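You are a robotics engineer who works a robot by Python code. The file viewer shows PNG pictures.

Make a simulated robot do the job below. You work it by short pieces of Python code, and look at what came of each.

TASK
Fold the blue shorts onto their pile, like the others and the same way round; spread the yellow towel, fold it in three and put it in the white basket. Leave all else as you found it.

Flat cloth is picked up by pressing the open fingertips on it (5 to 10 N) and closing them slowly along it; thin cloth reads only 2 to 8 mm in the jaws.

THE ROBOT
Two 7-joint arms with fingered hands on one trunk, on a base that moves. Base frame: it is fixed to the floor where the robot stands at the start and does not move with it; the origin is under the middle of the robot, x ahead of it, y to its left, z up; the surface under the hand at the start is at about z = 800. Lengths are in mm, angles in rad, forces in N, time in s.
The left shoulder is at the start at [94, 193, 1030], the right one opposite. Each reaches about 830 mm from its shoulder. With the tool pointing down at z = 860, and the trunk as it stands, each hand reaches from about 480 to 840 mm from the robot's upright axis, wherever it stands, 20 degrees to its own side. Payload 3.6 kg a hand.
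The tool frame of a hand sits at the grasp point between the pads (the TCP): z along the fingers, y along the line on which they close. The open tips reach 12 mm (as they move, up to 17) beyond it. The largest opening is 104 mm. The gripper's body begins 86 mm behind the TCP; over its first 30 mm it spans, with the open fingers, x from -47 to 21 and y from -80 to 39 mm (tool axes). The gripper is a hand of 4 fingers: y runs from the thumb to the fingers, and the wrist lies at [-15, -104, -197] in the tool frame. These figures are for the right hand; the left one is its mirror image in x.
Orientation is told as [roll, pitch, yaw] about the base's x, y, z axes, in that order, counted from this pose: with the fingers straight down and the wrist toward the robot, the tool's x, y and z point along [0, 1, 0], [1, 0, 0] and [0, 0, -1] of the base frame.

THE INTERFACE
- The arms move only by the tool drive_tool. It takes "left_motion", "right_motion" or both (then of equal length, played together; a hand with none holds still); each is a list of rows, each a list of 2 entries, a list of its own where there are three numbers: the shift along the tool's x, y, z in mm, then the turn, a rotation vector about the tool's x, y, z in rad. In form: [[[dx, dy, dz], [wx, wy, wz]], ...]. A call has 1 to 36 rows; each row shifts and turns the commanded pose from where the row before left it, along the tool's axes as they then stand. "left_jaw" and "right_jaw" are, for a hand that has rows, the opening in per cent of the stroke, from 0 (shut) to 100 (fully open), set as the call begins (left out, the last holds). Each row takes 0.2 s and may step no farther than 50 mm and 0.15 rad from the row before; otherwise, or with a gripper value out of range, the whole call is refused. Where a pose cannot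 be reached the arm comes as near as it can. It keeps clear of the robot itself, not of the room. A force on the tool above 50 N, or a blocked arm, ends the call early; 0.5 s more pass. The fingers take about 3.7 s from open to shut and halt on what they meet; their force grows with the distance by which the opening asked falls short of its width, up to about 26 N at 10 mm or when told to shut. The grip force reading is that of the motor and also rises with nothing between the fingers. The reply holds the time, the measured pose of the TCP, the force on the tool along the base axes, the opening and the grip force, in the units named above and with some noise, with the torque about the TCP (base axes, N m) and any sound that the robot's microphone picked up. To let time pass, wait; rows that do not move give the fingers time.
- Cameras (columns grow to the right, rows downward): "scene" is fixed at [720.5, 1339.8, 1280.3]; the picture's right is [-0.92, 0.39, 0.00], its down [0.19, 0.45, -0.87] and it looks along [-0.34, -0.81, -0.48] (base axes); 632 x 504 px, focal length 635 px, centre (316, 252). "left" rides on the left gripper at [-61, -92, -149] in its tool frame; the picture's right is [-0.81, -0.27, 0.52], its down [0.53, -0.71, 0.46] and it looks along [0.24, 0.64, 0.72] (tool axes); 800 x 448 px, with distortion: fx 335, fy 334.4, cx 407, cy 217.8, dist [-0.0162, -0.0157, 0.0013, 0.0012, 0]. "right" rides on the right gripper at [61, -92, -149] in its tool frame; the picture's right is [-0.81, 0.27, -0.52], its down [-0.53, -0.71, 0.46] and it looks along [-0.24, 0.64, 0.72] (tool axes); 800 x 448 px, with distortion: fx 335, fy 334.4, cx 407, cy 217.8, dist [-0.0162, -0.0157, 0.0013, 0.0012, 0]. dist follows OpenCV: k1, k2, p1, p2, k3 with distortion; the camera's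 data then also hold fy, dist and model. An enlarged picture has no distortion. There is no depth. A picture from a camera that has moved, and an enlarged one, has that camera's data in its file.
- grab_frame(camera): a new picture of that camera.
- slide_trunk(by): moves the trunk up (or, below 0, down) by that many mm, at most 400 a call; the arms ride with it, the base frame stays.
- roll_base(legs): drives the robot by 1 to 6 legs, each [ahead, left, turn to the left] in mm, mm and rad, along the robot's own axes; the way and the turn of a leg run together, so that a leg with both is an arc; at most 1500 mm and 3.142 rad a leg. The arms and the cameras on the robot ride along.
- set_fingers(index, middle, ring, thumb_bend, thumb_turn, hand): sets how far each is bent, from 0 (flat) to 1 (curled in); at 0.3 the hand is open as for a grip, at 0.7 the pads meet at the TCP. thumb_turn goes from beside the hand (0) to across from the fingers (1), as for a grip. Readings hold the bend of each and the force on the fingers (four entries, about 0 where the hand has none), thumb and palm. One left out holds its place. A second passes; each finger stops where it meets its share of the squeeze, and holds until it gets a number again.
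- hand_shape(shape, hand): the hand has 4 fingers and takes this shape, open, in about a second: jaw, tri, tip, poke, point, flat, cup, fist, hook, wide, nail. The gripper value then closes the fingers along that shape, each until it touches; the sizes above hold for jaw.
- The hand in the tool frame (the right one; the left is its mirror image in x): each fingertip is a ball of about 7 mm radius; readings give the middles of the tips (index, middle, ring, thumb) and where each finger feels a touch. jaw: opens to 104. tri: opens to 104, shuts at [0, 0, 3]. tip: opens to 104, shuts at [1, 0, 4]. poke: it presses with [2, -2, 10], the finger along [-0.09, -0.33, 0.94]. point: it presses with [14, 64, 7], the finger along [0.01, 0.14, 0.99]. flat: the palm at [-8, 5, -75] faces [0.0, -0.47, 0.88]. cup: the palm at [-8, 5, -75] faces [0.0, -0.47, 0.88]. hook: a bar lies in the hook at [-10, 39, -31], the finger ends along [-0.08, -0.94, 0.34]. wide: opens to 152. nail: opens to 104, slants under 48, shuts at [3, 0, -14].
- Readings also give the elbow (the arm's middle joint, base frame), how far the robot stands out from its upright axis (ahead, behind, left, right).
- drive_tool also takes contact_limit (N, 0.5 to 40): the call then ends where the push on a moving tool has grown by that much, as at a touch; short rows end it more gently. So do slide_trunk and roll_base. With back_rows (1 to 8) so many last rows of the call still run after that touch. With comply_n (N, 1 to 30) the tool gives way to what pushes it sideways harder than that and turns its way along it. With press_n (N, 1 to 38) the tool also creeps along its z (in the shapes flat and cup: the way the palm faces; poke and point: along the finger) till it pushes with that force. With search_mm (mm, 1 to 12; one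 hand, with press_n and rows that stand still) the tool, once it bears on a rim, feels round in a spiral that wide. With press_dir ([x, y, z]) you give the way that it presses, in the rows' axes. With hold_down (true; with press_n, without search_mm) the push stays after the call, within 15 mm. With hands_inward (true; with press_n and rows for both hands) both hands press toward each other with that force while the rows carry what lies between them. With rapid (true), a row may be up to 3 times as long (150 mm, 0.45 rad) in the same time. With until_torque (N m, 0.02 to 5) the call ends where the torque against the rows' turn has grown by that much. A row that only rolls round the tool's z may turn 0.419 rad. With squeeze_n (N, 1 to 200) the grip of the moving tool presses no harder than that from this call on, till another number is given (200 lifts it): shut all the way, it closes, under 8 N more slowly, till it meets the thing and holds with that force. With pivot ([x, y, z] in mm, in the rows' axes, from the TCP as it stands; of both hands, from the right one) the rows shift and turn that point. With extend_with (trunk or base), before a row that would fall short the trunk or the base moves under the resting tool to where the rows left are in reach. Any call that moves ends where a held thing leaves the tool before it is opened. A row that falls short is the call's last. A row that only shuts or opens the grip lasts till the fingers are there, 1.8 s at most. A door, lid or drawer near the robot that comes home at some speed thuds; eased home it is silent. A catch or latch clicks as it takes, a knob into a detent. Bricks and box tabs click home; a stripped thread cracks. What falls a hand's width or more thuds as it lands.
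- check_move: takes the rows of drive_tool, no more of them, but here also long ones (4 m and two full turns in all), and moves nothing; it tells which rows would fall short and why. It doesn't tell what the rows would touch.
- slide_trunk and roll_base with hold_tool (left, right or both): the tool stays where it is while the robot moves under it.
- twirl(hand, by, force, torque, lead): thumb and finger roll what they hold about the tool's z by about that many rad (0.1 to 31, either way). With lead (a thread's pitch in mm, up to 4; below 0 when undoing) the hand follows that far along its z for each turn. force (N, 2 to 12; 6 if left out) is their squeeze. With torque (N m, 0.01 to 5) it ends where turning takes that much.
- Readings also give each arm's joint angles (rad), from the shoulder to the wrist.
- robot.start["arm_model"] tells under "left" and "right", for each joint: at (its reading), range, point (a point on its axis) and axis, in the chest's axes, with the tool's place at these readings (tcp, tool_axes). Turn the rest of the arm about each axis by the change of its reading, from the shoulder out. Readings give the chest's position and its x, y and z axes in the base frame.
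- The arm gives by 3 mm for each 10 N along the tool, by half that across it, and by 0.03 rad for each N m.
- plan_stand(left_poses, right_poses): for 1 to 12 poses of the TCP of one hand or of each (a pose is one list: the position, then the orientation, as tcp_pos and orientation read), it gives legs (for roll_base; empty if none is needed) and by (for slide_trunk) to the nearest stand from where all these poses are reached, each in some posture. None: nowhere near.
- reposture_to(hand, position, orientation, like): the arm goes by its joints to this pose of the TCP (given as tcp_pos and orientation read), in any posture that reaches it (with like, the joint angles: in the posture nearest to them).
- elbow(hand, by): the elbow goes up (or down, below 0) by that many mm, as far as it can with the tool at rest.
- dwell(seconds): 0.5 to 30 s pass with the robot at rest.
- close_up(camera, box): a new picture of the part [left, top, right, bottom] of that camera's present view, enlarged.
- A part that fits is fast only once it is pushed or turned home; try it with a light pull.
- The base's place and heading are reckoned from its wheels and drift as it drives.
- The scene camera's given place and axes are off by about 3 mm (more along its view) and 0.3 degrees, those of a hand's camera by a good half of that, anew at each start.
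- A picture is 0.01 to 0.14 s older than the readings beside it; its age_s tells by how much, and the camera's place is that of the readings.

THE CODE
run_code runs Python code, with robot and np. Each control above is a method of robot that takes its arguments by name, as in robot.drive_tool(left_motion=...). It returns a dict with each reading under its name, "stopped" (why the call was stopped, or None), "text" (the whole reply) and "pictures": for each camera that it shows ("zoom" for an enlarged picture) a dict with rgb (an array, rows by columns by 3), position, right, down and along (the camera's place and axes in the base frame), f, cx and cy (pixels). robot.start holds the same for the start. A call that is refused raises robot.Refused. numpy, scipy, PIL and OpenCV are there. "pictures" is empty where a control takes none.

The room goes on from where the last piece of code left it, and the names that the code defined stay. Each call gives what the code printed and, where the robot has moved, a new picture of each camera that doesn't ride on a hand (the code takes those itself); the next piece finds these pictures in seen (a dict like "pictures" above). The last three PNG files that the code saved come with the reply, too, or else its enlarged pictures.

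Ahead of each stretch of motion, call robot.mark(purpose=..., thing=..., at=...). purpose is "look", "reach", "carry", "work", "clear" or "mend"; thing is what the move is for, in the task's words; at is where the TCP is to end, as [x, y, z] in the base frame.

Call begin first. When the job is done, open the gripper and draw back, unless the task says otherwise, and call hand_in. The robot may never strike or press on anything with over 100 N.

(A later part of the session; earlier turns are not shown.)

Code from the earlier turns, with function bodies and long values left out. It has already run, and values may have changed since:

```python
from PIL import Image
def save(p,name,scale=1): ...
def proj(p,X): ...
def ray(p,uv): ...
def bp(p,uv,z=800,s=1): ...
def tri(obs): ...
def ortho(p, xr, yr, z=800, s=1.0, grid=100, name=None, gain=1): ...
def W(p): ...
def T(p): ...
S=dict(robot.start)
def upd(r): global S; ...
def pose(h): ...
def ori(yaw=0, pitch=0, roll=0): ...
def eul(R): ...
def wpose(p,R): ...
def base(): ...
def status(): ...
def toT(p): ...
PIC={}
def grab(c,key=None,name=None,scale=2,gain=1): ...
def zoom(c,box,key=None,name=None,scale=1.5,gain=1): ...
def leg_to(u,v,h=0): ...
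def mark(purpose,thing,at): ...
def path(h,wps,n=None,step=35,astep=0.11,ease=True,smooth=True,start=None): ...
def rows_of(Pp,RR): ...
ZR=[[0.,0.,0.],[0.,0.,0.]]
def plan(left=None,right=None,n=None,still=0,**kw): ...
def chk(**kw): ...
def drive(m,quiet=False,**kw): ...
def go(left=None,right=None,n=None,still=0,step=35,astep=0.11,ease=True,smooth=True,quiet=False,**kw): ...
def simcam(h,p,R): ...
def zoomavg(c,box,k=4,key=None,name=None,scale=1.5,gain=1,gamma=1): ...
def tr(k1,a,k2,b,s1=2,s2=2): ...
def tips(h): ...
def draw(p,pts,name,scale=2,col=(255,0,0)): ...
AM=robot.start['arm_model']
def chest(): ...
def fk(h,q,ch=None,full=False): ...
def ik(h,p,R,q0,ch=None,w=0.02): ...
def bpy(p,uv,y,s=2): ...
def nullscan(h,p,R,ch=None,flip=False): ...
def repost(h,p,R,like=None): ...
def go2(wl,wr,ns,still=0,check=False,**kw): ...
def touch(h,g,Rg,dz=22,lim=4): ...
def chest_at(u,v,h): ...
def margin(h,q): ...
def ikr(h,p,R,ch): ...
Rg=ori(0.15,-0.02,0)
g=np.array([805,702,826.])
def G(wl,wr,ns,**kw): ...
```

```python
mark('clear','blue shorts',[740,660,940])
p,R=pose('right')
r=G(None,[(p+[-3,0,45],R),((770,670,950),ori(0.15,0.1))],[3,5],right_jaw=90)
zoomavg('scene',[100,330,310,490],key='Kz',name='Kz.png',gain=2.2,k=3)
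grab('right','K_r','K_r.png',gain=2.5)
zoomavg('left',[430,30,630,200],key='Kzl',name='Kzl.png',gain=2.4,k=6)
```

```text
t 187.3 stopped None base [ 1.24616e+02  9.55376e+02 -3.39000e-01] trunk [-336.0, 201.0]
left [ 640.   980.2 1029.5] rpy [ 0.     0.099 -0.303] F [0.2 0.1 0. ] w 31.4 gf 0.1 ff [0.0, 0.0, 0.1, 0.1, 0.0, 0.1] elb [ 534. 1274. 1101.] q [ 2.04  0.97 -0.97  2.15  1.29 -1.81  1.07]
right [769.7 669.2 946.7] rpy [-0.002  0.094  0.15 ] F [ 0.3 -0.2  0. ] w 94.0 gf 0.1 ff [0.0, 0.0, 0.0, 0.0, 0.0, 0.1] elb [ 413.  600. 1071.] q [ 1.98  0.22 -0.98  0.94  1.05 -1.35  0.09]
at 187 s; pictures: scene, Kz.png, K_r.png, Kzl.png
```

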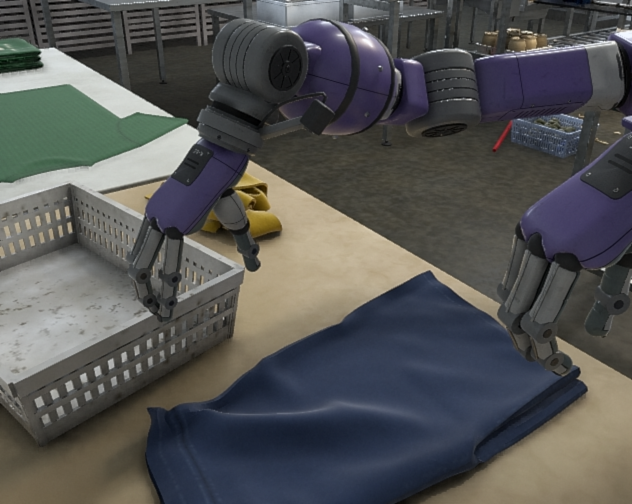

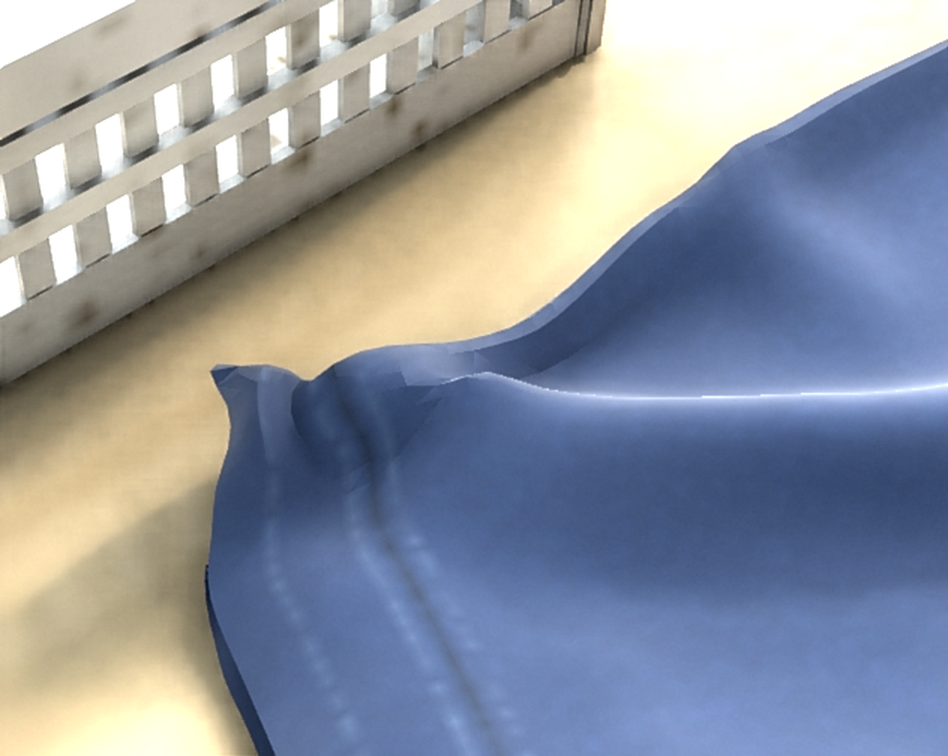

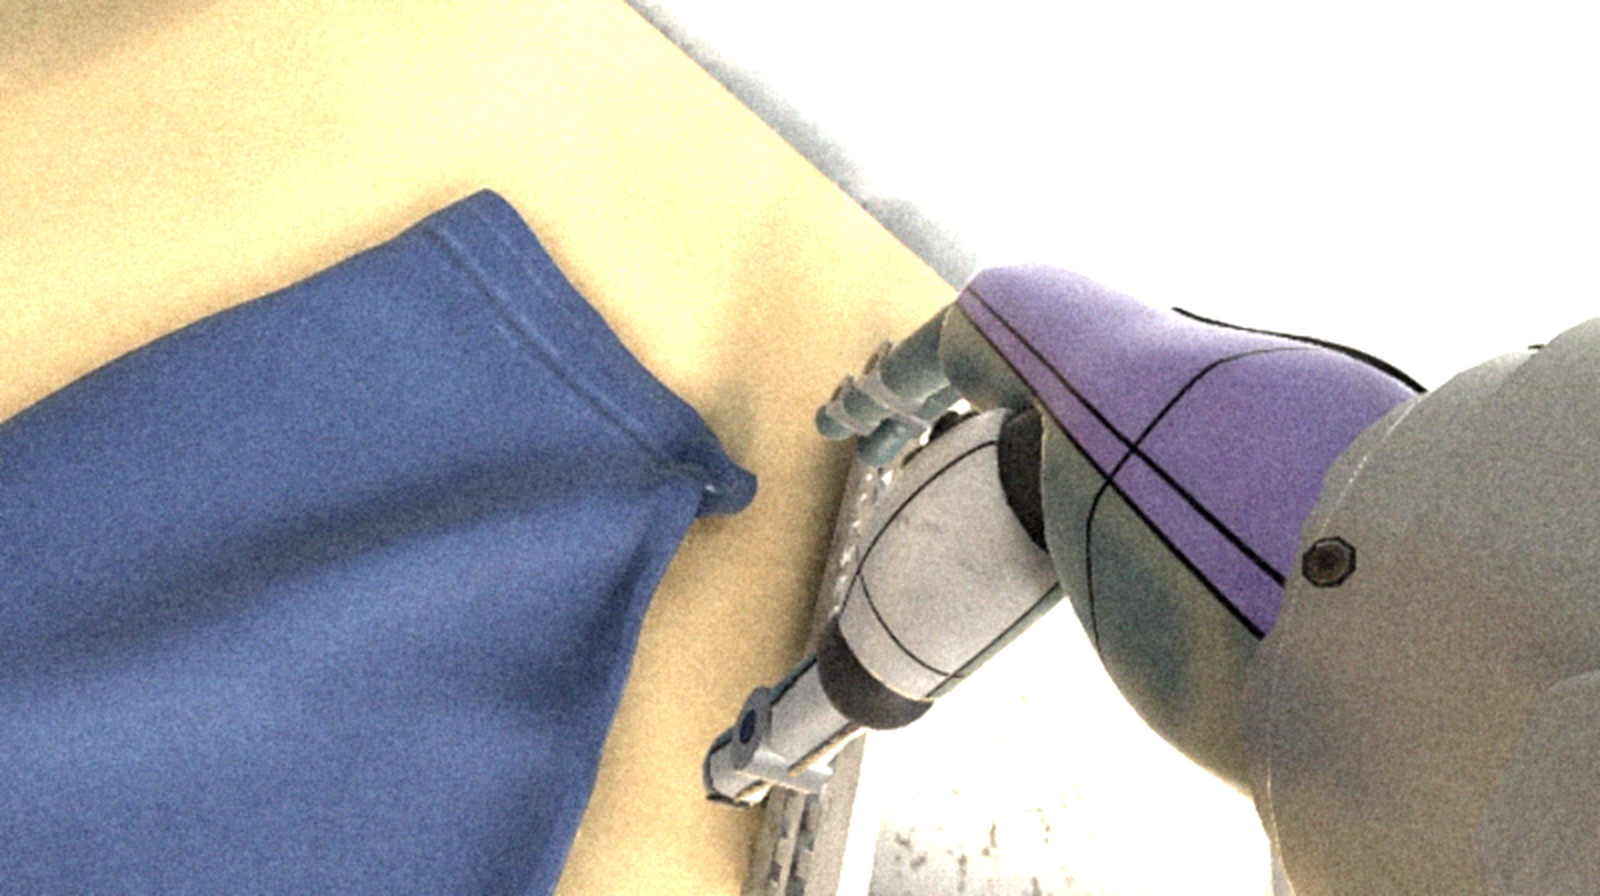

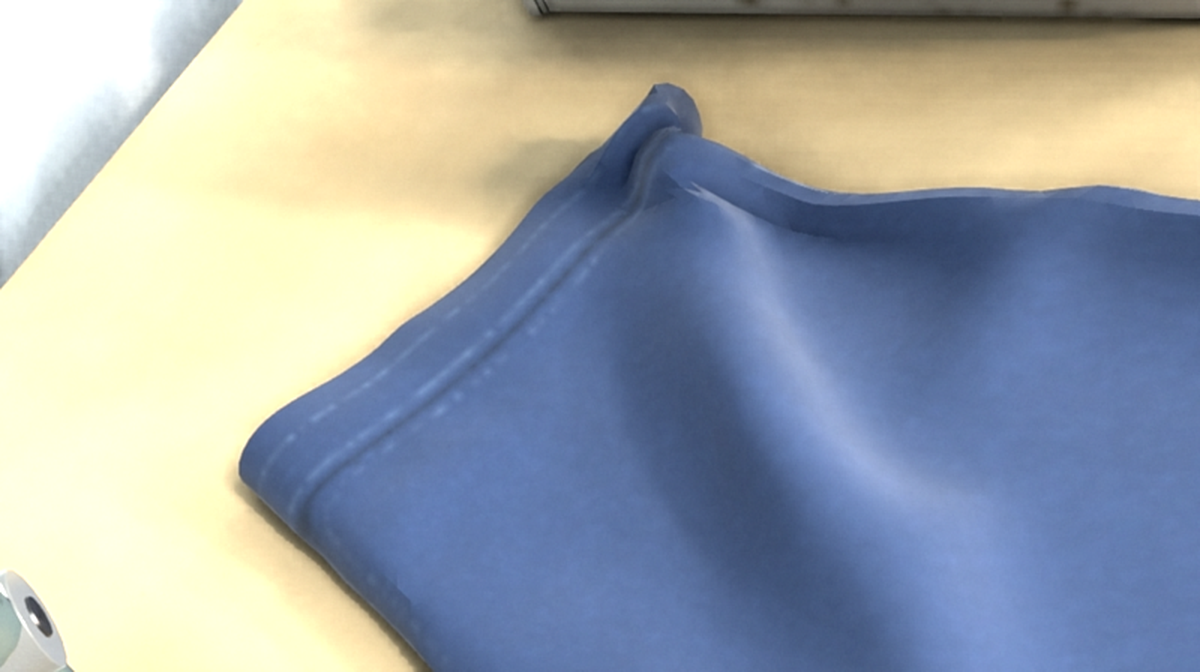

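```python
mark('mend','blue shorts',[760,720,815])
upd(robot.hand_shape(shape='flat',hand='right'))
print(np.round(S['right_fingertips']));status()
zoomavg('scene',[60,0,400,330],key='Kz2',name='Kz2.png',gain=1.8,k=1)
print('tip',tr('Kz',(212,370),'Kzl',(657,86),s1=1.5,s2=1.5),'bump',tr('Kz',(475,375),'Kzl',(690,184),s1=1.5,s2=1.5))
```

```text
[[ 12.  94. -20.]
 [-11. 105. -17.]
 [-32.  91. -17.]
 [ 46.  53. -46.]]
t 188.2 stopped None base [ 1.24616e+02  9.55376e+02 -3.39000e-01] trunk [-336.0, 201.0]
left [ 640.   980.  1029.6] rpy [ 0.     0.099 -0.304] F [ 0.3 -0.1  0. ] w 31.4 gf 0.2 ff [0.0, 0.0, 0.0, 0.0, 0.1, 0.0] elb [ 534. 1274. 1101.] q [ 2.04  0.97 -0.97  2.15  1.29 -1.81  1.07]
right [769.7 669.  946.9] rpy [-0.003  0.094  0.15 ] F [ 0.4 -0.1  0.2] w 0.0 gf 0.1 ff [0.1, 0.1, 0.1, 0.0, 0.0, 0.1] elb [ 413.  600. 1072.] q [ 1.98  0.22 -0.98  0.94  1.05 -1.35  0.09]
tip ([851.0, 673.0, 836.0], 6.1) bump ([807.0, 709.0, 841.0], 3.4)
at 188 s; pictures: scene, Kz2.png
```

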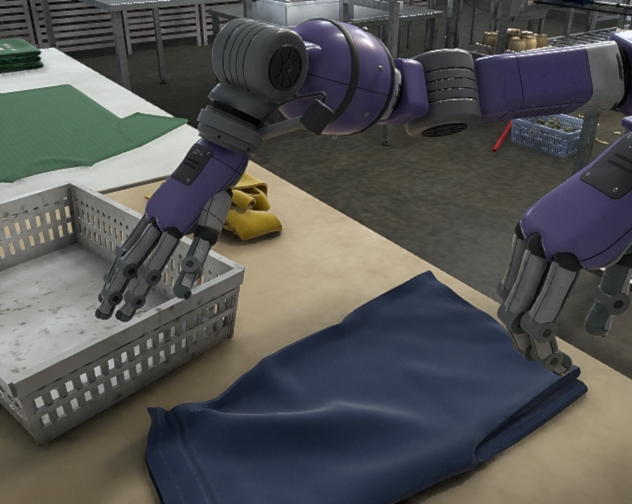

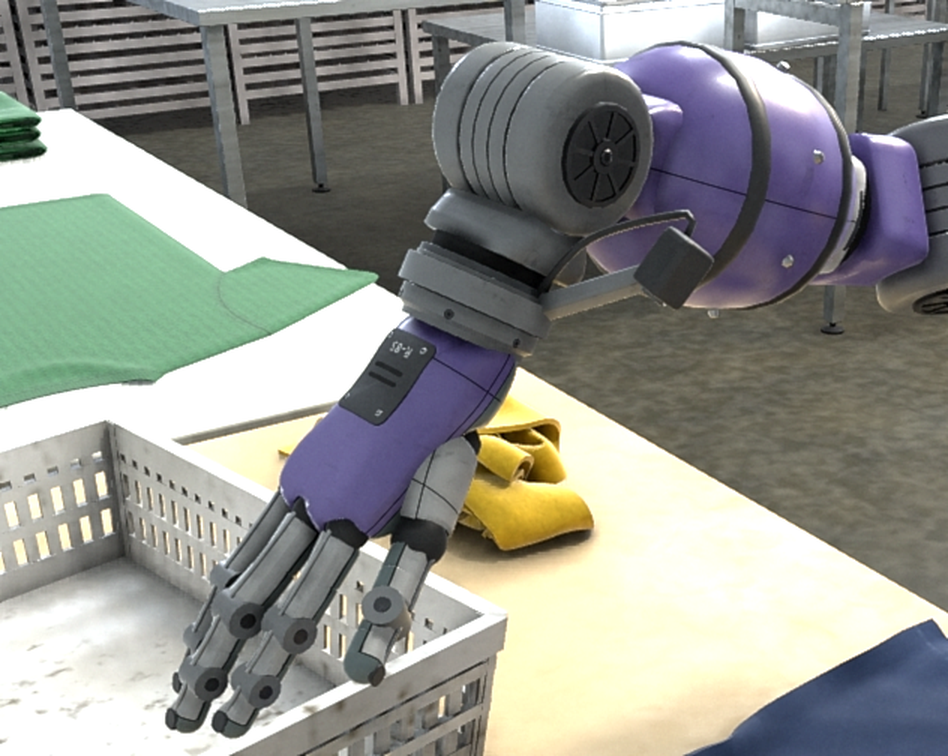

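```python
Rf=ori(-0.45,-0.33,0)
tipm=np.array([-11,105,-17.])
g=np.array([858,682,826.])-Rf@tipm
print(np.round(g),[np.round(g+Rf@np.array(t)) for t in S['right_fingertips']],'wrist',np.round(g+Rf@np.array([-15,-104,-197.])),'cam',np.round(g+Rf@np.array([61,-92,-149.])))
mark('mend','blue shorts',g-[0,0,12])
print(go2(None,[(g+[0,10,85],ori(-0.35,-0.28)),(g+[0,0,35],Rf),(g,Rf)],[7,3,4],check=True))
```

```text
[778. 733. 776.] [array([858., 708., 826.]), array([858., 682., 826.]), array([837., 669., 822.]), array([830., 759., 837.])] wrist [626. 790. 929.] cam [683. 847. 887.]
22 0.1 every row is in reach
right fingertips at the last pose, as now bent (base frame): [[685.0, 877.0, 826.0], [690.0, 852.0, 825.0], [674.0, 834.0, 822.0], [648.0, 920.0, 837.0]]
True
at 188 s; pictures: scene
```

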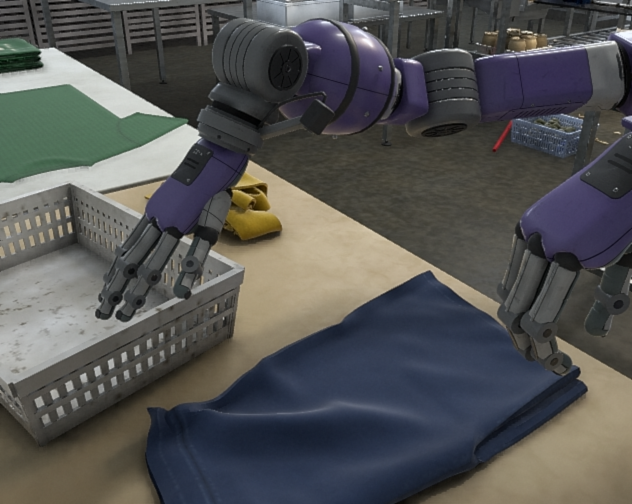

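```python
Rf=ori(-0.45,-0.33,-0.05)
g=np.array([858,682,826.])-Rf@tipm
r=G(None,[(g+[0,10,85],ori(-0.35,-0.28)),(g+[0,0,35],Rf),(g,Rf)],[6,3,4])
touch('right',g,Rf,dz=20,lim=4)
print(np.round(tips('right')))
zoomavg('scene',[80,300,350,504],key='Kz',name='Kz.png',gain=2.2,k=2)
```

```text
t 191.2 stopped None base [ 1.24616e+02  9.55376e+02 -3.39000e-01] trunk [-336.0, 201.0]
left [ 640.   980.1 1029.6] rpy [ 0.     0.099 -0.303] F [ 0.2 -0.   0. ] w 31.4 gf 0.1 ff [0.1, 0.0, 0.0, 0.1, 0.1, 0.0] elb [ 534. 1274. 1101.] q [ 2.04  0.97 -0.97  2.15  1.29 -1.81  1.07]
right [778.4 732.9 775.4] rpy [-0.044 -0.333 -0.451] F [ 0.1 -0.3  0.2] w 0.0 gf 0.1 ff [0.0, 0.1, 0.1, 0.1, 0.1, 0.0] elb [387. 640. 948.] q [ 1.59  0.14 -1.28  1.23  0.05 -1.23  1.29]
touch [777.5 732.1 755.9] [-0.1 -0.2  1.4]
[[859. 708. 810.]
 [859. 682. 810.]
 [839. 668. 812.]
 [831. 755. 817.]]
at 193 s; pictures: scene, Kz.png
```

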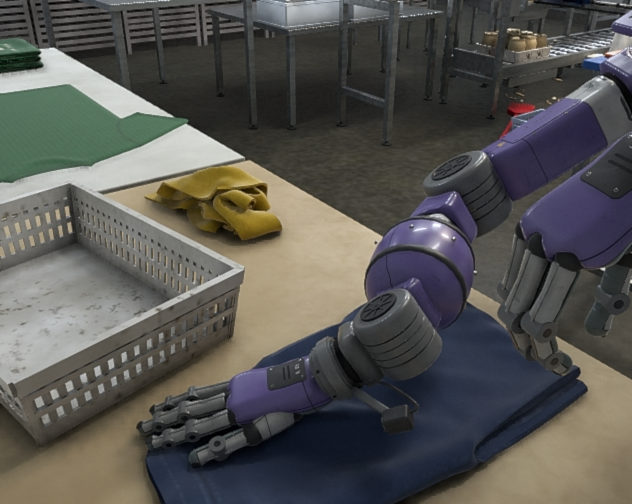

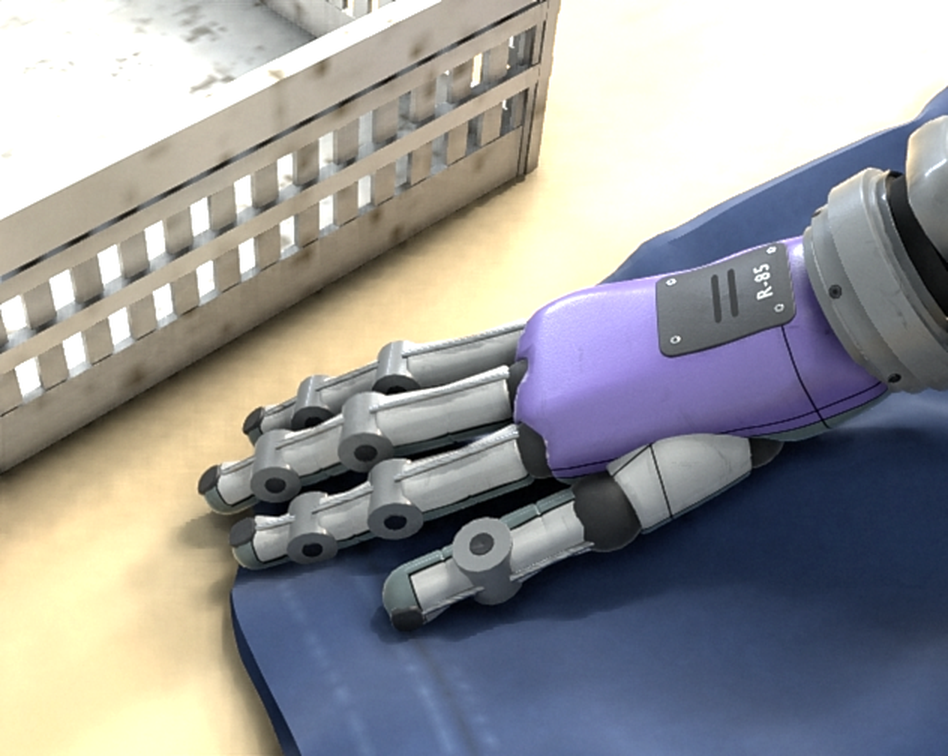

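```python
mark('clear','blue shorts',[610,660,930])
p,R=pose('right')
r=G(None,[(p+[-3,0,50],R),((680,690,890),ori(-0.2,-0.15)),((600,655,930),ori(0,0.05))],[3,4,4])
upd(robot.hand_shape(shape='jaw',hand='right'))
grab('scene','L_s','L_s.png',gain=1.8);grab('left','L_l',gain=2.2);grab('right','L_r','L_r.png',gain=2.5)
def three(k,ur,vr,z=812,s=1.2,gs=(1.8,2.2,2.5),cams='slr'):
    ims=[ortho(PIC[k+'_'+c],ur,vr,z=z,s=s,gain=gs['slr'.index(c)]) for c in cams]
    I=Image.new('RGB',(ims[0].width*len(ims),ims[0].height));[I.paste(x,(i*ims[0].width,0)) for i,x in enumerate(ims)];I.save('o.png')
three('L',(350,1000),(500,1000))
```

```text
t 195.7 stopped None base [ 1.24616e+02  9.55376e+02 -3.39000e-01] trunk [-336.0, 201.0]
left [ 640.   980.2 1029.6] rpy [ 0.     0.099 -0.303] F [0.2 0.1 0. ] w 31.4 gf 0.1 ff [0.0, 0.0, 0.0, 0.0, 0.0, 0.0] elb [ 534. 1274. 1101.] q [ 2.04  0.97 -0.97  2.15  1.29 -1.81  1.07]
right [600.3 654.9 930.1] rpy [-0.002  0.049 -0.001] F [ 0.1 -0.2  0.1] w 95.8 gf 0.1 ff [0.1, 0.0, 0.1, 0.1, 0.0, 0.1] elb [ 286.  481. 1032.] q [ 1.77  0.78 -1.    1.96  1.04 -1.48  0.68]
at 197 s; pictures: scene, L_s.png, L_r.png, o.png
```

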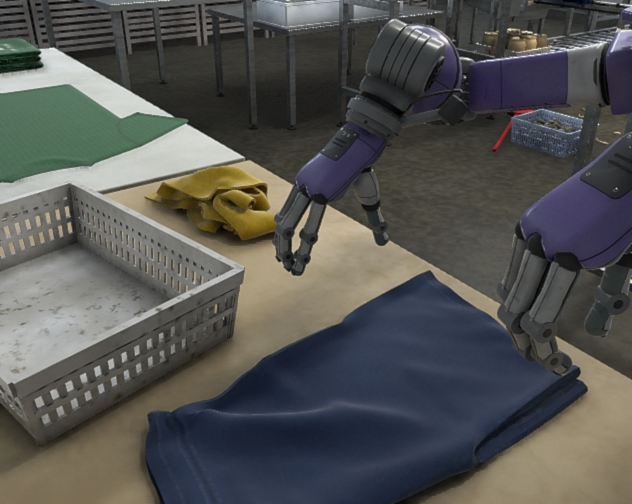

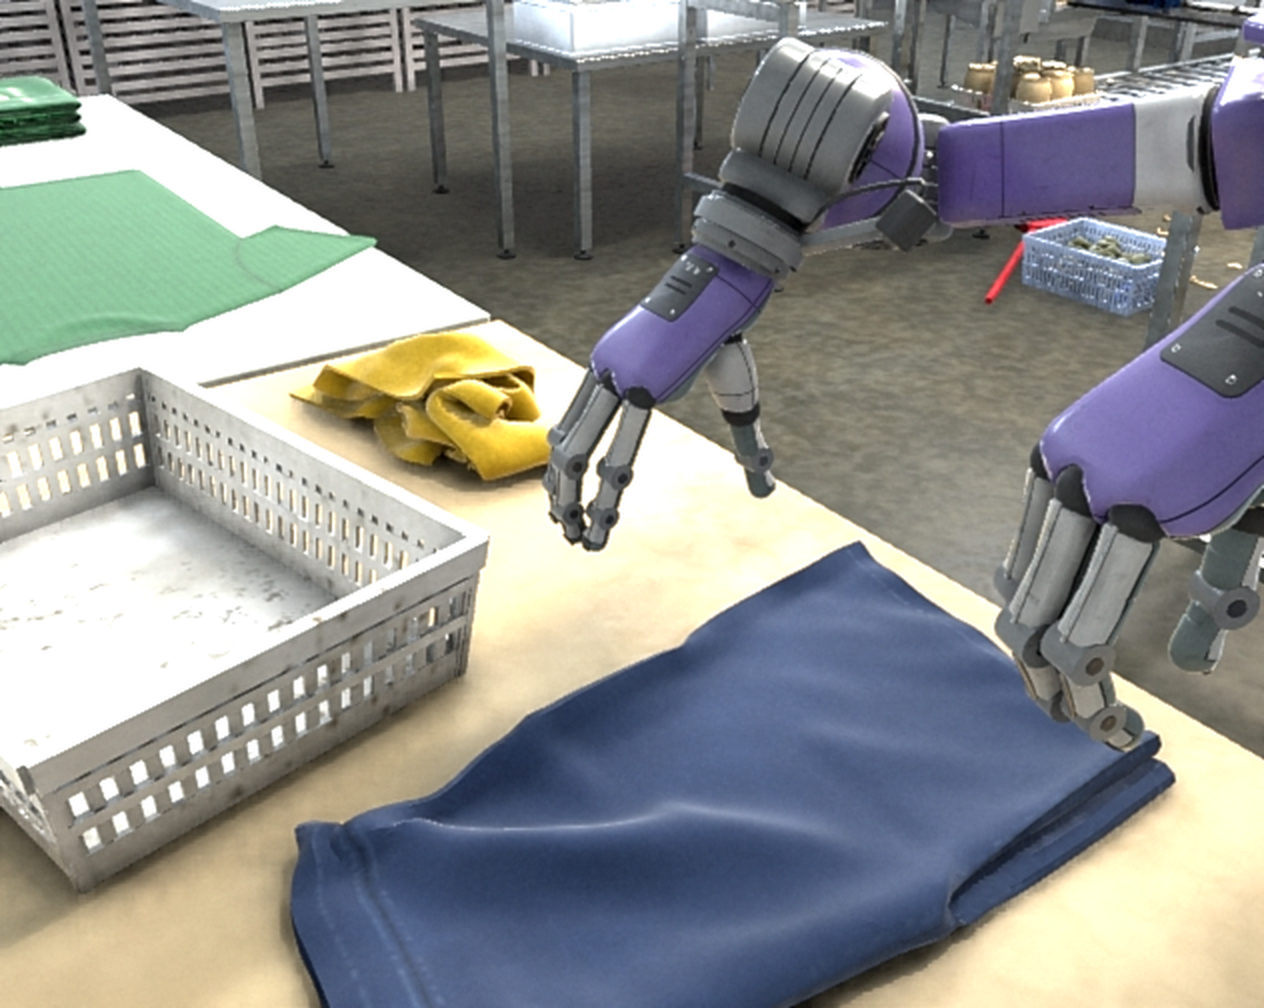

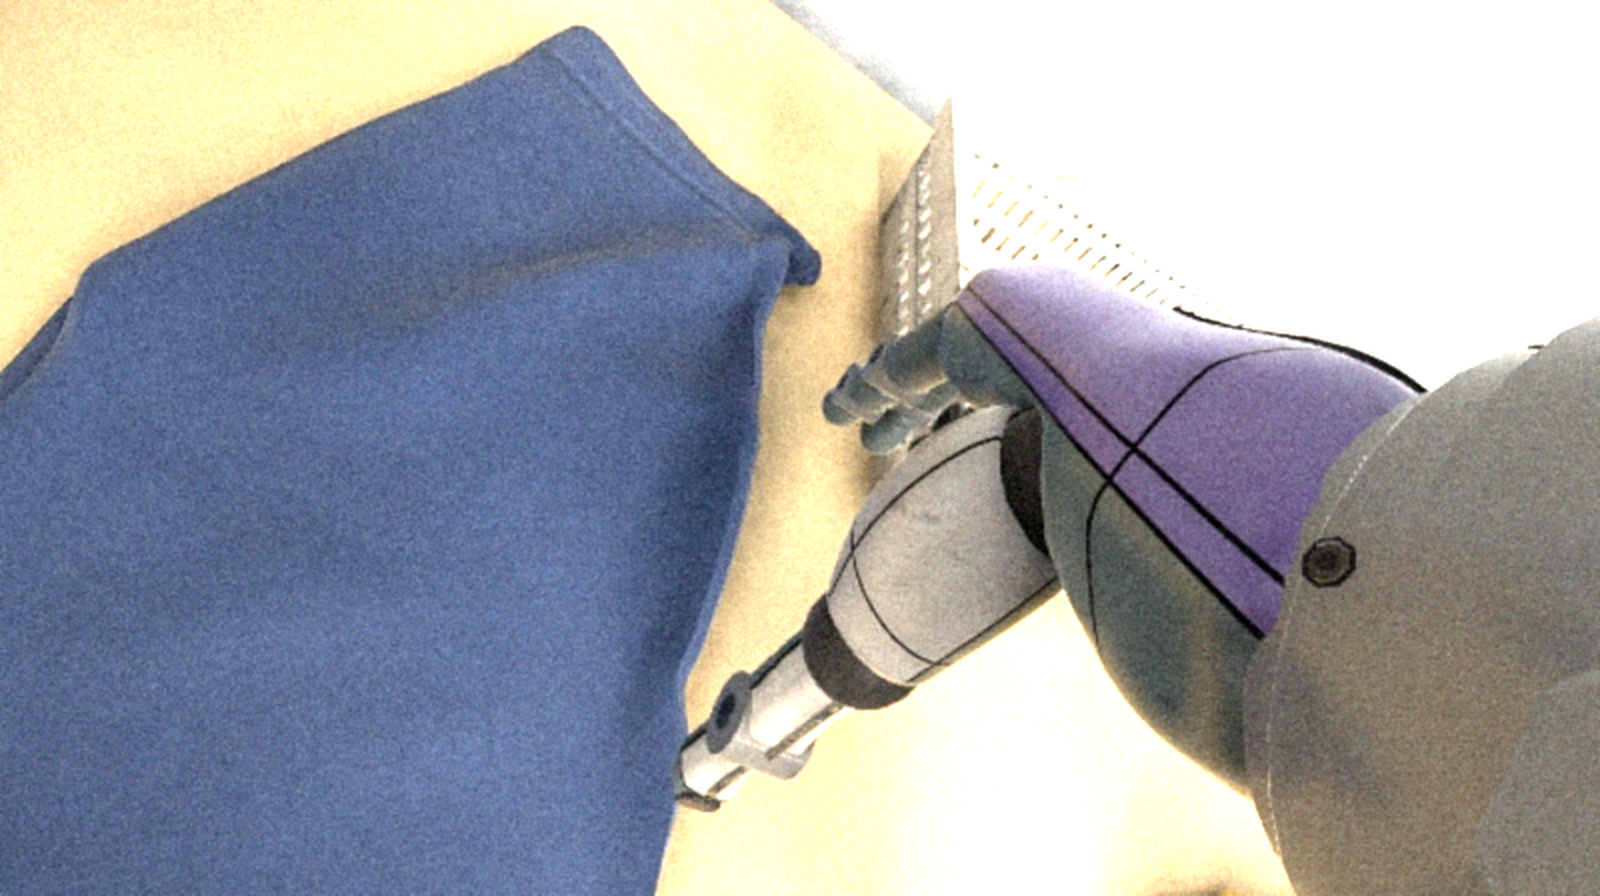

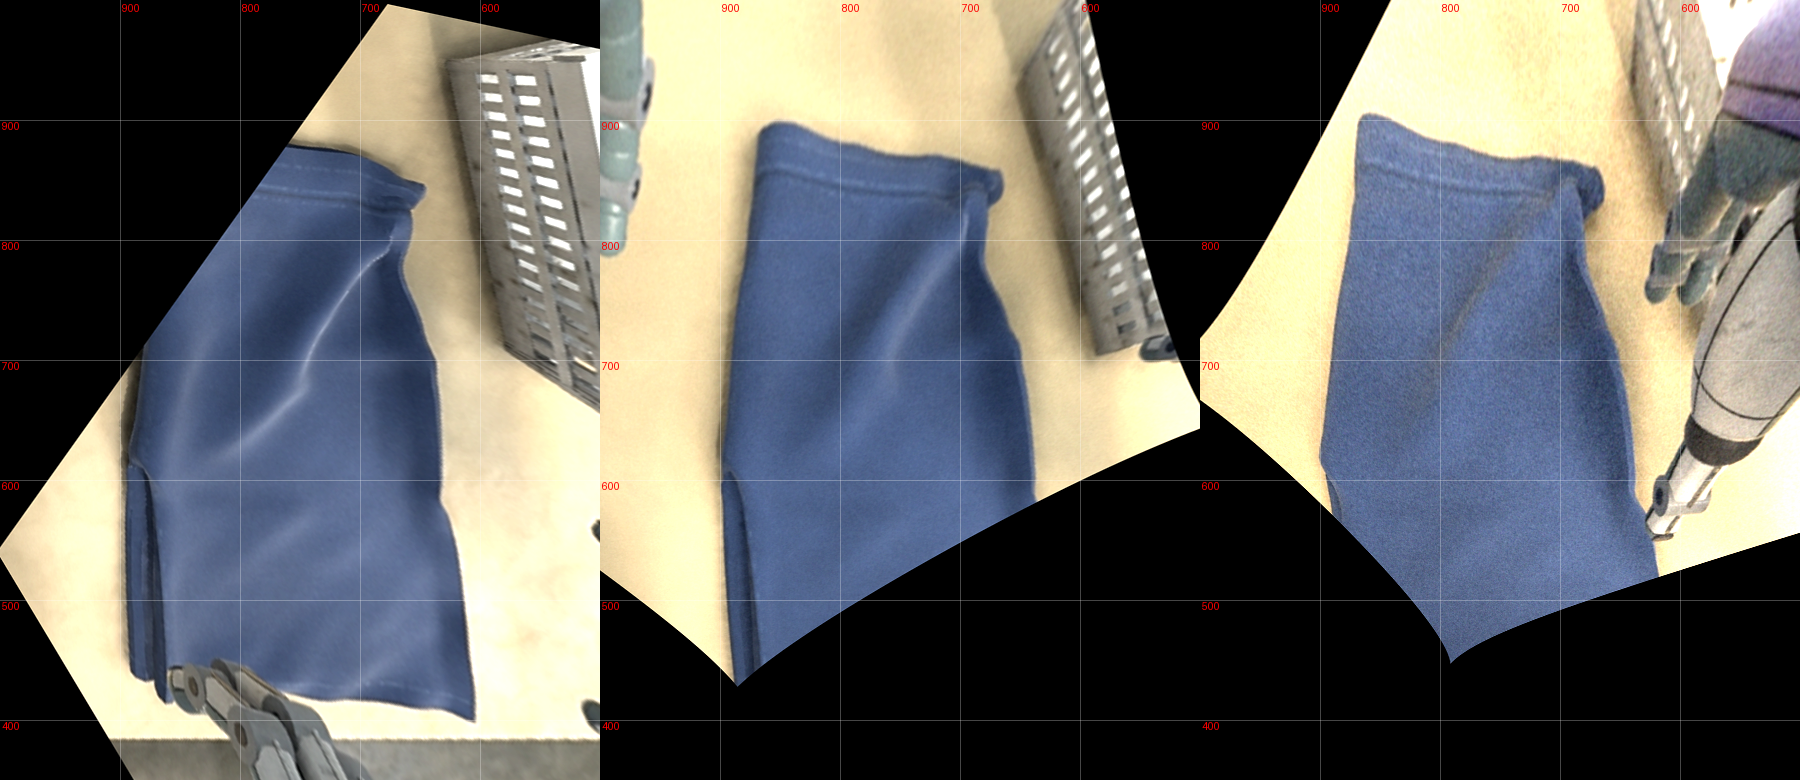

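```python
path=[((790,1100),-0.45),((715,1020),-0.55),((620,930),-0.65),((540,852),-0.7),((470,870),-0.7)]
for (bu,bv,bh) in [(125,1180,0.35),(125,1180,0.6),(60,1150,0.35),(60,1150,0.6),(20,1170,0.4),(100,1120,0.5),(100,1120,0.7),(125,1250,0.4)]:
    ch=chest_at(bu,bv,bh);print((bu,bv,bh))
    for h,v in (('left',1532),('right',1349)):
        q=np.array(S[h+'_joint angles']);out=[]
        for (u,z),pt in path:
            q,e,a=ik(h,np.array([u,v,z],float),ori(0,pt),q,ch,w=0.01)
            _,_,P=fk(h,q,ch,True);lo,hi=np.array(AM[h]['range']).T
            out.append('e%d m%.2f elb%s'%(e,min((q-lo).min(),(hi-q).min()),np.round(P[3]).astype(int).tolist()))
        print('  ',h,' | '.join(out))
```

```text
(125, 1180, 0.35)
   left e0 m0.87 elb[357, 1612, 1108] | e0 m0.71 elb[275, 1663, 1039] | e0 m0.34 elb[163, 1682, 994] | e0 m0.23 elb[74, 1669, 976] | e0 m0.04 elb[51, 1690, 1089]
   right e0 m0.26 elb[578, 1071, 1117] | e0 m0.07 elb[576, 1059, 1062] | e0 m0.01 elb[478, 1090, 881] | e0 m0.01 elb[415, 1077, 832] | e0 m0.01 elb[343, 1097, 808]
(125, 1180, 0.6)
   left e0 m0.50 elb[341, 1565, 1128] | e0 m0.81 elb[265, 1632, 1032] | e0 m0.53 elb[157, 1647, 947] | e0 m0.38 elb[56, 1626, 905] | e0 m0.15 elb[-13, 1633, 937]
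   right e0 m0.12 elb[614, 1076, 1100] | e0 m0.01 elb[614, 1061, 1107] | e0 m0.01 elb[575, 1177, 1209] | e12 m0.01 elb[513, 1288, 1173] | e29 m0.01 elb[464, 1318, 1197]
(60, 1150, 0.35)
   left e0 m0.65 elb[339, 1520, 1136] | e0 m1.04 elb[256, 1604, 1038] | e0 m0.63 elb[146, 1631, 966] | e0 m0.47 elb[52, 1614, 922] | e0 m0.24 elb[-18, 1617, 950]
   right e0 m0.52 elb[502, 1084, 1134] | e0 m0.30 elb[510, 1051, 1073] | e0 m0.06 elb[497, 1056, 1013] | e0 m0.01 elb[422, 1062, 890] | e0 m0.01 elb[343, 1082, 837]
(60, 1150, 0.6)
   left e23 m0.16 elb[312, 1449, 1164] | e47 m0.01 elb[314, 1455, 1142] | e119 m0.01 elb[295, 1502, 1081] | e148 m0.01 elb[251, 1537, 996] | e179 m0.01 elb[219, 1570, 991]
   right e0 m0.35 elb[546, 1079, 1112] | e0 m0.17 elb[545, 1056, 1058] | e0 m0.01 elb[486, 1073, 919] | e0 m0.01 elb[417, 1071, 850] | e0 m0.01 elb[342, 1093, 814]
(20, 1170, 0.4)
   left e17 m0.16 elb[317, 1463, 1166] | e55 m0.01 elb[320, 1466, 1144] | e129 m0.01 elb[303, 1514, 1082] | e159 m0.01 elb[258, 1551, 991] | e191 m0.01 elb[226, 1584, 984]
   right e0 m0.61 elb[473, 1099, 1134] | e0 m0.40 elb[480, 1055, 1071] | e0 m0.15 elb[468, 1049, 1010] | e0 m0.01 elb[429, 1061, 931] | e0 m0.01 elb[343, 1077, 848]
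(100, 1120, 0.5)
   left e0 m0.56 elb[341, 1499, 1137] | e0 m0.93 elb[254, 1580, 1033] | e0 m0.67 elb[141, 1598, 956] | e0 m0.51 elb[46, 1580, 919] | e0 m0.30 elb[-24, 1581, 951]
   right e0 m0.30 elb[566, 1070, 1122] | e0 m0.11 elb[568, 1056, 1067] | e0 m0.01 elb[483, 1081, 899] | e0 m0.01 elb[417, 1073, 843] | e0 m0.01 elb[344, 1091, 818]
(100, 1120, 0.7)
   left e18 m0.16 elb[325, 1433, 1166] | e50 m0.01 elb[325, 1443, 1144] | e115 m0.01 elb[300, 1492, 1080] | e140 m0.01 elb[253, 1524, 998] | e170 m0.01 elb[218, 1554, 995]
   right e0 m0.19 elb[596, 1074, 1107] | e0 m0.01 elb[594, 1063, 1061] | e0 m0.01 elb[566, 1143, 1183] | e0 m0.01 elb[493, 1253, 1163] | e10 m0.01 elb[440, 1285, 1187]
(125, 1250, 0.4)
   left e0 m0.77 elb[369, 1657, 1115] | e0 m0.66 elb[303, 1710, 1040] | e0 m0.27 elb[203, 1735, 975] | e0 m0.14 elb[113, 1734, 953] | e19 m0.01 elb[60, 1747, 996]
   right e0 m0.21 elb[587, 1078, 1099] | e0 m0.04 elb[581, 1064, 1048] | e0 m0.01 elb[473, 1101, 861] | e0 m0.01 elb[415, 1080, 825] | e0 m0.01 elb[343, 1104, 798]
at 197 s; pictures: none, as the robot has not moved
```

```python
for k,p in PIC.items(): print(k,np.round(p['position']).astype(int).tolist(),np.round(p['along'],2).tolist(),p['rgb'].shape[:2],end=' | ')
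print();print(robot.start['text'][:2500])
```

```text
171, 1147, 1171] [0.64, 0.26, -0.72] (448, 800) | a_r [294, 890, 1123] [0.65, -0.23, -0.72] (448, 800) | a_rz [294, 890, 1123] [0.65, -0.23, -0.72] (448, 800) | b_l [497, 1308, 1182] [0.13, 0.56, -0.81] (448, 800) | b_r [549, 780, 1192] [0.53, -0.24, -0.81] (448, 800) | pile [497, 1308, 1182] [0.13, 0.56, -0.81] (448, 800) | b_rz [549, 780, 1192] [0.53, -0.24, -0.81] (448, 800) | c_l [580, 1042, 1089] [0.67, -0.35, -0.65] (448, 800) | c_lz [580, 1042, 1089] [0.67, -0.35, -0.65] (448, 800) | c_lz2 [580, 1042, 1089] [0.67, -0.35, -0.65] (448, 800) | c_lz3 [580, 1042, 1089] [0.67, -0.35, -0.65] (448, 800) | c_s [992, 1153, 1280] [-0.51, -0.71, -0.48] (504, 632) | c_s2 [992, 1153, 1280] [-0.51, -0.71, -0.48] (504, 632) | c_lz4 [580, 1042, 1089] [0.67, -0.35, -0.65] (448, 800) | c_rz [549, 781, 1192] [0.53, -0.24, -0.81] (448, 800) | d_r [571, 751, 1065] [0.69, -0.01, -0.73] (448, 800) | d_rz [571, 751, 1065] [0.69, -0.01, -0.73] (448, 800) | e_r [559, 761, 971] [0.69, -0.01, -0.72] (448, 800) | e_l [580, 1042, 1089] [0.67, -0.34, -0.66] (448, 800) | f_r [453, 645, 1151] [0.69, -0.01, -0.73] (448, 800) | f_l [581, 1042, 1089] [0.67, -0.34, -0.66] (448, 800) | f_s [992, 1153, 1280] [-0.51, -0.71, -0.48] (504, 632) | f_lz [581, 1042, 1089] [0.67, -0.34, -0.66] (448, 800) | f_rz [453, 645, 1150] [0.69, -0.01, -0.73] (448, 800) | g_l [580, 1042, 1089] [0.67, -0.34, -0.66] (448, 800) | g_s [992, 1153, 1280] [-0.51, -0.71, -0.48] (504, 632) | g_lz [580, 1042, 1089] [0.67, -0.34, -0.66] (448, 800) | h_r [648, 727, 1091] [0.69, -0.05, -0.72] (448, 800) | h_l [685, 1048, 1089] [0.66, -0.36, -0.66] (448, 800) | h_lz [685, 1048, 1089] [0.66, -0.36, -0.66] (448, 800) | h_rz [648, 727, 1091] [0.69, -0.05, -0.72] (448, 800) | i_r [687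, 713, 1100] [0.61, 0.32, -0.72] (448, 800) | i_s [992, 1153, 1280] [-0.51, -0.71, -0.48] (504, 632) | j_s [992, 1153, 1280] [-0.51, -0.71, -0.48] (504, 632) | k_rz [696, 720, 1007] [0.61, 0.33, -0.73] (448, 800) | l_r [688, 746, 965] [0.67, 0.18, -0.72] (448, 800) | l_l [685, 1048, 1090] [0.66, -0.36, -0.65] (448, 800) | m_r [641, 714, 1128] [0.68, 0.06, -0.73] (448, 800) | m_l [686, 1048, 1089] [0.66, -0.36, -0.66] (448, 800) | m_s [992, 1153, 1280] [-0.51, -0.71, -0.48] (504, 632) | m_s2 [992, 1153, 1280] [-0.51, -0.71, -0.48] (504, 632) | m_rz [641, 714, 1128] [0.68, 0.06, -0.73] (448, 800) | m_lz [686, 1048, 1089] [0.66, -0.36, -0.66] (448, 800) | n_lz [676, 855, 1017] [0.69, 0.05, -0.72] (448, 800) | o_l [680, 853, 963] [0.69, 0.04, -0.72] (448, 800) | o_r [641, 714, 1128] [0.68, 0.06, -0.73] (448, 800) | o_s [992, 1153, 1280] [-0.51, -0.71, -0.48] (504, 632) | p_l [694, 1043, 1054] [0.66, 0.18, -0.73] (448, 800) | p_s [992, 1153, 1280] [-0.51, -0.71, -0.48] (504, 632) | q_r [676, 811, 1070] [0.68, -0.11, -0.73] (448, 800) | q_l [694, 1043, 1054] [0.66, 0.18, -0.73] (448, 800) | q_s [992, 1153, 1280] [-0.51, -0.71, -0.48] (504, 632) | r_r [458, 613, 1118] [0.89, 0.32, -0.32] (448, 800) | r_s [992, 1153, 1280] [-0.51, -0.71, -0.48] (504, 632) | r_l [463, 919, 1397] [0.99, -0.04, -0.14] (448, 800) | r_sz [992, 1153, 1280] [-0.51, -0.71, -0.48] (504, 632) | r_rz [458, 613, 1119] [0.89, 0.31, -0.32] (448, 800) | s_r [567, 723, 1141] [0.74, 0.13, -0.66] (448, 800) | s_l [596, 965, 1183] [0.84, 0.08, -0.54] (448, 800) | s_rz [566, 723, 1140] [0.74, 0.13, -0.66] (448, 800) | s_lz [596, 965, 1183] [0.84, 0.08, -0.54] (448, 800) | t_r [623, 781, 1105] [0.68, 0.25, -0.69] (448, 800) | t_l [513, 1090, 1080] [0.58, 0.37, -0.72] (448, 800) | t_rz [623, 781, 1105] [0.68, 0.25, -0.69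] (448, 800) | t_lz [513, 1090, 1080] [0.58, 0.37, -0.72] (448, 800) | u_r [659, 993, 1106] [0.68, 0.26, -0.69] (448, 800) | u_l [511, 1088, 1081] [0.58, 0.38, -0.72] (448, 800) | v_r [710, 983, 964] [0.57, 0.39, -0.72] (448, 800) | v_l [511, 1088, 1081] [0.58, 0.38, -0.72] (448, 800) | w_r [532, 912, 1271] [0.8, -0.24, -0.54] (448, 800) | w_l [534, 1110, 1273] [0.8, 0.24, -0.54] (448, 800) | w_s [992, 1153, 1280] [-0.51, -0.71, -0.48] (504, 632) | w_s2 [992, 1153, 1280] [-0.51, -0.71, -0.48] (504, 632) | x_r [184, 831, 1273] [0.8, -0.24, -0.54] (448, 800) | x_l [187, 1043, 1272] [0.8, 0.25, -0.54] (448, 800) | y_s [992, 1153, 1280] [-0.51, -0.71, -0.48] (504, 632) | y_l [186, 1040, 1085] [0.68, 0.24, -0.69] (448, 800) | y_r [184, 829, 1085] [0.68, -0.24, -0.69] (448, 800) | z_s [992, 1153, 1280] [-0.51, -0.71, -0.48] (504, 632) | z_l [725, 1050, 986] [0.71, 0.25, -0.65] (448, 800) | z_r [725, 839, 985] [0.72, -0.24, -0.65] (448, 800) | A_r [421, 862, 1168] [0.56, 0.26, -0.78] (448, 800) | A_s [992, 1153, 1280] [-0.51, -0.71, -0.48] (504, 632) | B_r [439, 1037, 1168] [0.62, 0.05, -0.78] (448, 800) | C_r [345, 1091, 1026] [0.32, 0.61, -0.73] (448, 800) | D_r [340, 1096, 964] [0.32, 0.61, -0.73] (448, 800) | E_s [992, 1153, 1280] [-0.51, -0.71, -0.48] (504, 632) | E_l [728, 746, 1033] [0.74, 0.24, -0.63] (448, 800) | E_r [351, 710, 1153] [0.31, 0.62, -0.72] (448, 800) | F_s [992, 1153, 1280] [-0.51, -0.71, -0.48] (504, 632) | F_l [732, 690, 935] [0.75, 0.43, -0.5] (448, 800) | F_r [349, 557, 955] [0.34, 0.77, -0.54] (448, 800) | F_lz [732, 690, 935] [0.75, 0.43, -0.5] (448, 800) | F_rz [349, 557, 955] [0.34, 0.77, -0.54] (448, 800) | G_s [992, 1153, 1280] [-0.51, -0.71, -0.48] (504, 632) | G_l [659, 787, 1131] [0.68, 0.11, -0.73] (448, 800) | G_r [347, 554, 1110] [0.56, 0.41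, -0.72] (448, 800) | G_sz1 [992, 1153, 1280] [-0.51, -0.71, -0.48] (504, 632) | G_rz [347, 554, 1110] [0.56, 0.41, -0.72] (448, 800) | G_lz [659, 787, 1131] [0.68, 0.11, -0.73] (448, 800) | G_sz2 [992, 1153, 1280] [-0.51, -0.71, -0.48] (504, 632) | H_s [992, 1153, 1280] [-0.51, -0.71, -0.48] (504, 632) | H_l [718, 742, 1016] [0.61, -0.32, -0.72] (448, 800) | H_r [359, 593, 1017] [0.68, 0.1, -0.73] (448, 800) | I_s [992, 1153, 1280] [-0.51, -0.71, -0.48] (504, 632) | I_l [549, 943, 1188] [0.62, 0.06, -0.78] (448, 800) | I_r [467, 594, 1189] [0.62, -0.06, -0.79] (448, 800) | I_sz1 [992, 1153, 1280] [-0.51, -0.71, -0.48] (504, 632) | I_rz [467, 594, 1189] [0.62, -0.06, -0.79] (448, 800) | J_s [992, 1153, 1280] [-0.51, -0.71, -0.48] (504, 632) | J_l [549, 943, 1188] [0.62, 0.06, -0.78] (448, 800) | J_r [467, 594, 1189] [0.62, -0.06, -0.79] (448, 800) | Jz [992, 1153, 1280] [-0.51, -0.71, -0.48] (504, 632) | Jzr [467, 594, 1189] [0.62, -0.06, -0.79] (448, 800) | Jzl [549, 943, 1188] [0.62, 0.06, -0.78] (448, 800) | Kz [992, 1153, 1280] [-0.51, -0.71, -0.48] (504, 632) | K_r [682, 717, 1104] [0.6, -0.16, -0.78] (448, 800) | Kzl [549, 944, 1188] [0.62, 0.06, -0.78] (448, 800) | Kz2 [992, 1153, 1280] [-0.51, -0.71, -0.48] (504, 632) | L_s [992, 1153, 1280] [-0.51, -0.71, -0.48] (504, 632) | L_l [549, 944, 1188] [0.62, 0.06, -0.78] (448, 800) | L_r [515, 715, 1085] [0.61, -0.24, -0.76] (448, 800) | 
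t: 0.0
left_tcp_pos: [298.8, 427.0, 1020.9]
left_orientation: [-0.002, -0.002, 0.0]
left_ft_force: [0.0, 0.0, 0.0]
left_torque: [0.0, 0.0, 0.0]
left_grip_width: 103.6
left_gripper_force: 0.0
left_shape: jaw
left_bend: [0.3, 0.3, 0.3, 0.3, 0.97]
left_finger forces: [0.0, 0.0, 0.1, 0.1, 0.0, 0.1]
left_fingertips: [[-6.7, 57.9, 2.9], [11.2, 58.6, 4.3], [28.3, 60.3, 0.3], [0.2, -59.1, 1.6]]
left_joint angles: [2.028, 2.173, -0.766, 2.189, 1.969, -1.384, 0.161]
left_elbow: [-60.0, 461.0, 1079.0]
right_tcp_pos: [417.7, 45.2, 972.6]
right_orientation: [0.0, 0.0, 0.0]
right_ft_force: [0.0, 0.0, 0.0]
right_torque: [0.0, 0.0, 0.0]
right_grip_width: 103.6
right_gripper_force: 0.1
right_shape: jaw
right_bend: [0.3, 0.3, 0.3, 0.3, 0.97]
right_finger forces: [0.1, 0.0, 0.0, 0.0, 0.2, 0.0]
right_fingertips: [[5.5, 57.5, 2.9], [-10.6, 59.2, 3.4], [-27.8, 58.6, -0.5], [0.0, -59.1, 2.1]]
right_joint angles: [2.674, 0.29, -1.482, 2.131, -1.695, 1.693, -1.316]
right_elbow: [367.0, -254.0, 1171.0]
trunk travel left (down, up): [-258.0, 278.0]
robot x, y, heading: [3.0, -1.5, 0.001]
stands out: [490.0, 290.0, 530.0, 320.0]
chest position: [78.3, 0.0, 1042.1]
chest axes: [[0.8053, 0.0, -0.5928], [0.0, 1.0, 0.0], [0.5928, 0.0, 0.8053]]
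at 197 s; pictures: none, as the robot has not moved
```

```python
print(list(PIC)[:14])
for k in list(PIC)[:14]: print(k,np.round(PIC[k]['position']).astype(int).tolist(),np.round(PIC[k]['along'],2).tolist())
def show(k,name,gain=2,scale=2): save(dict(PIC[k],rgb=np.clip(PIC[k]['rgb']*float(gain),0,255).astype('uint8')),name,scale)
show('a_l','a.png',1.8);show('b_l','b.png',1.3);show('x_l','c.png',1.8)
```

```text
['start_left', 'start_right', 'start_scene', 'a_l', 'a_r', 'a_rz', 'b_l', 'b_r', 'pile', 'b_rz', 'c_l', 'c_lz', 'c_lz2', 'c_lz3']
start_left [281, 312, 1171] [0.68, 0.1, -0.72]
start_right [340, 33, 1123] [0.58, -0.38, -0.72]
start_scene [992, 1153, 1280] [-0.51, -0.71, -0.48]
a_l [171, 1147, 1171] [0.64, 0.26, -0.72]
a_r [294, 890, 1123] [0.65, -0.23, -0.72]
a_rz [294, 890, 1123] [0.65, -0.23, -0.72]
b_l [497, 1308, 1182] [0.13, 0.56, -0.81]
b_r [549, 780, 1192] [0.53, -0.24, -0.81]
pile [497, 1308, 1182] [0.13, 0.56, -0.81]
b_rz [549, 780, 1192] [0.53, -0.24, -0.81]
c_l [580, 1042, 1089] [0.67, -0.35, -0.65]
c_lz [580, 1042, 1089] [0.67, -0.35, -0.65]
c_lz2 [580, 1042, 1089] [0.67, -0.35, -0.65]
c_lz3 [580, 1042, 1089] [0.67, -0.35, -0.65]
at 197 s; pictures: a.png, b.png, c.png
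```

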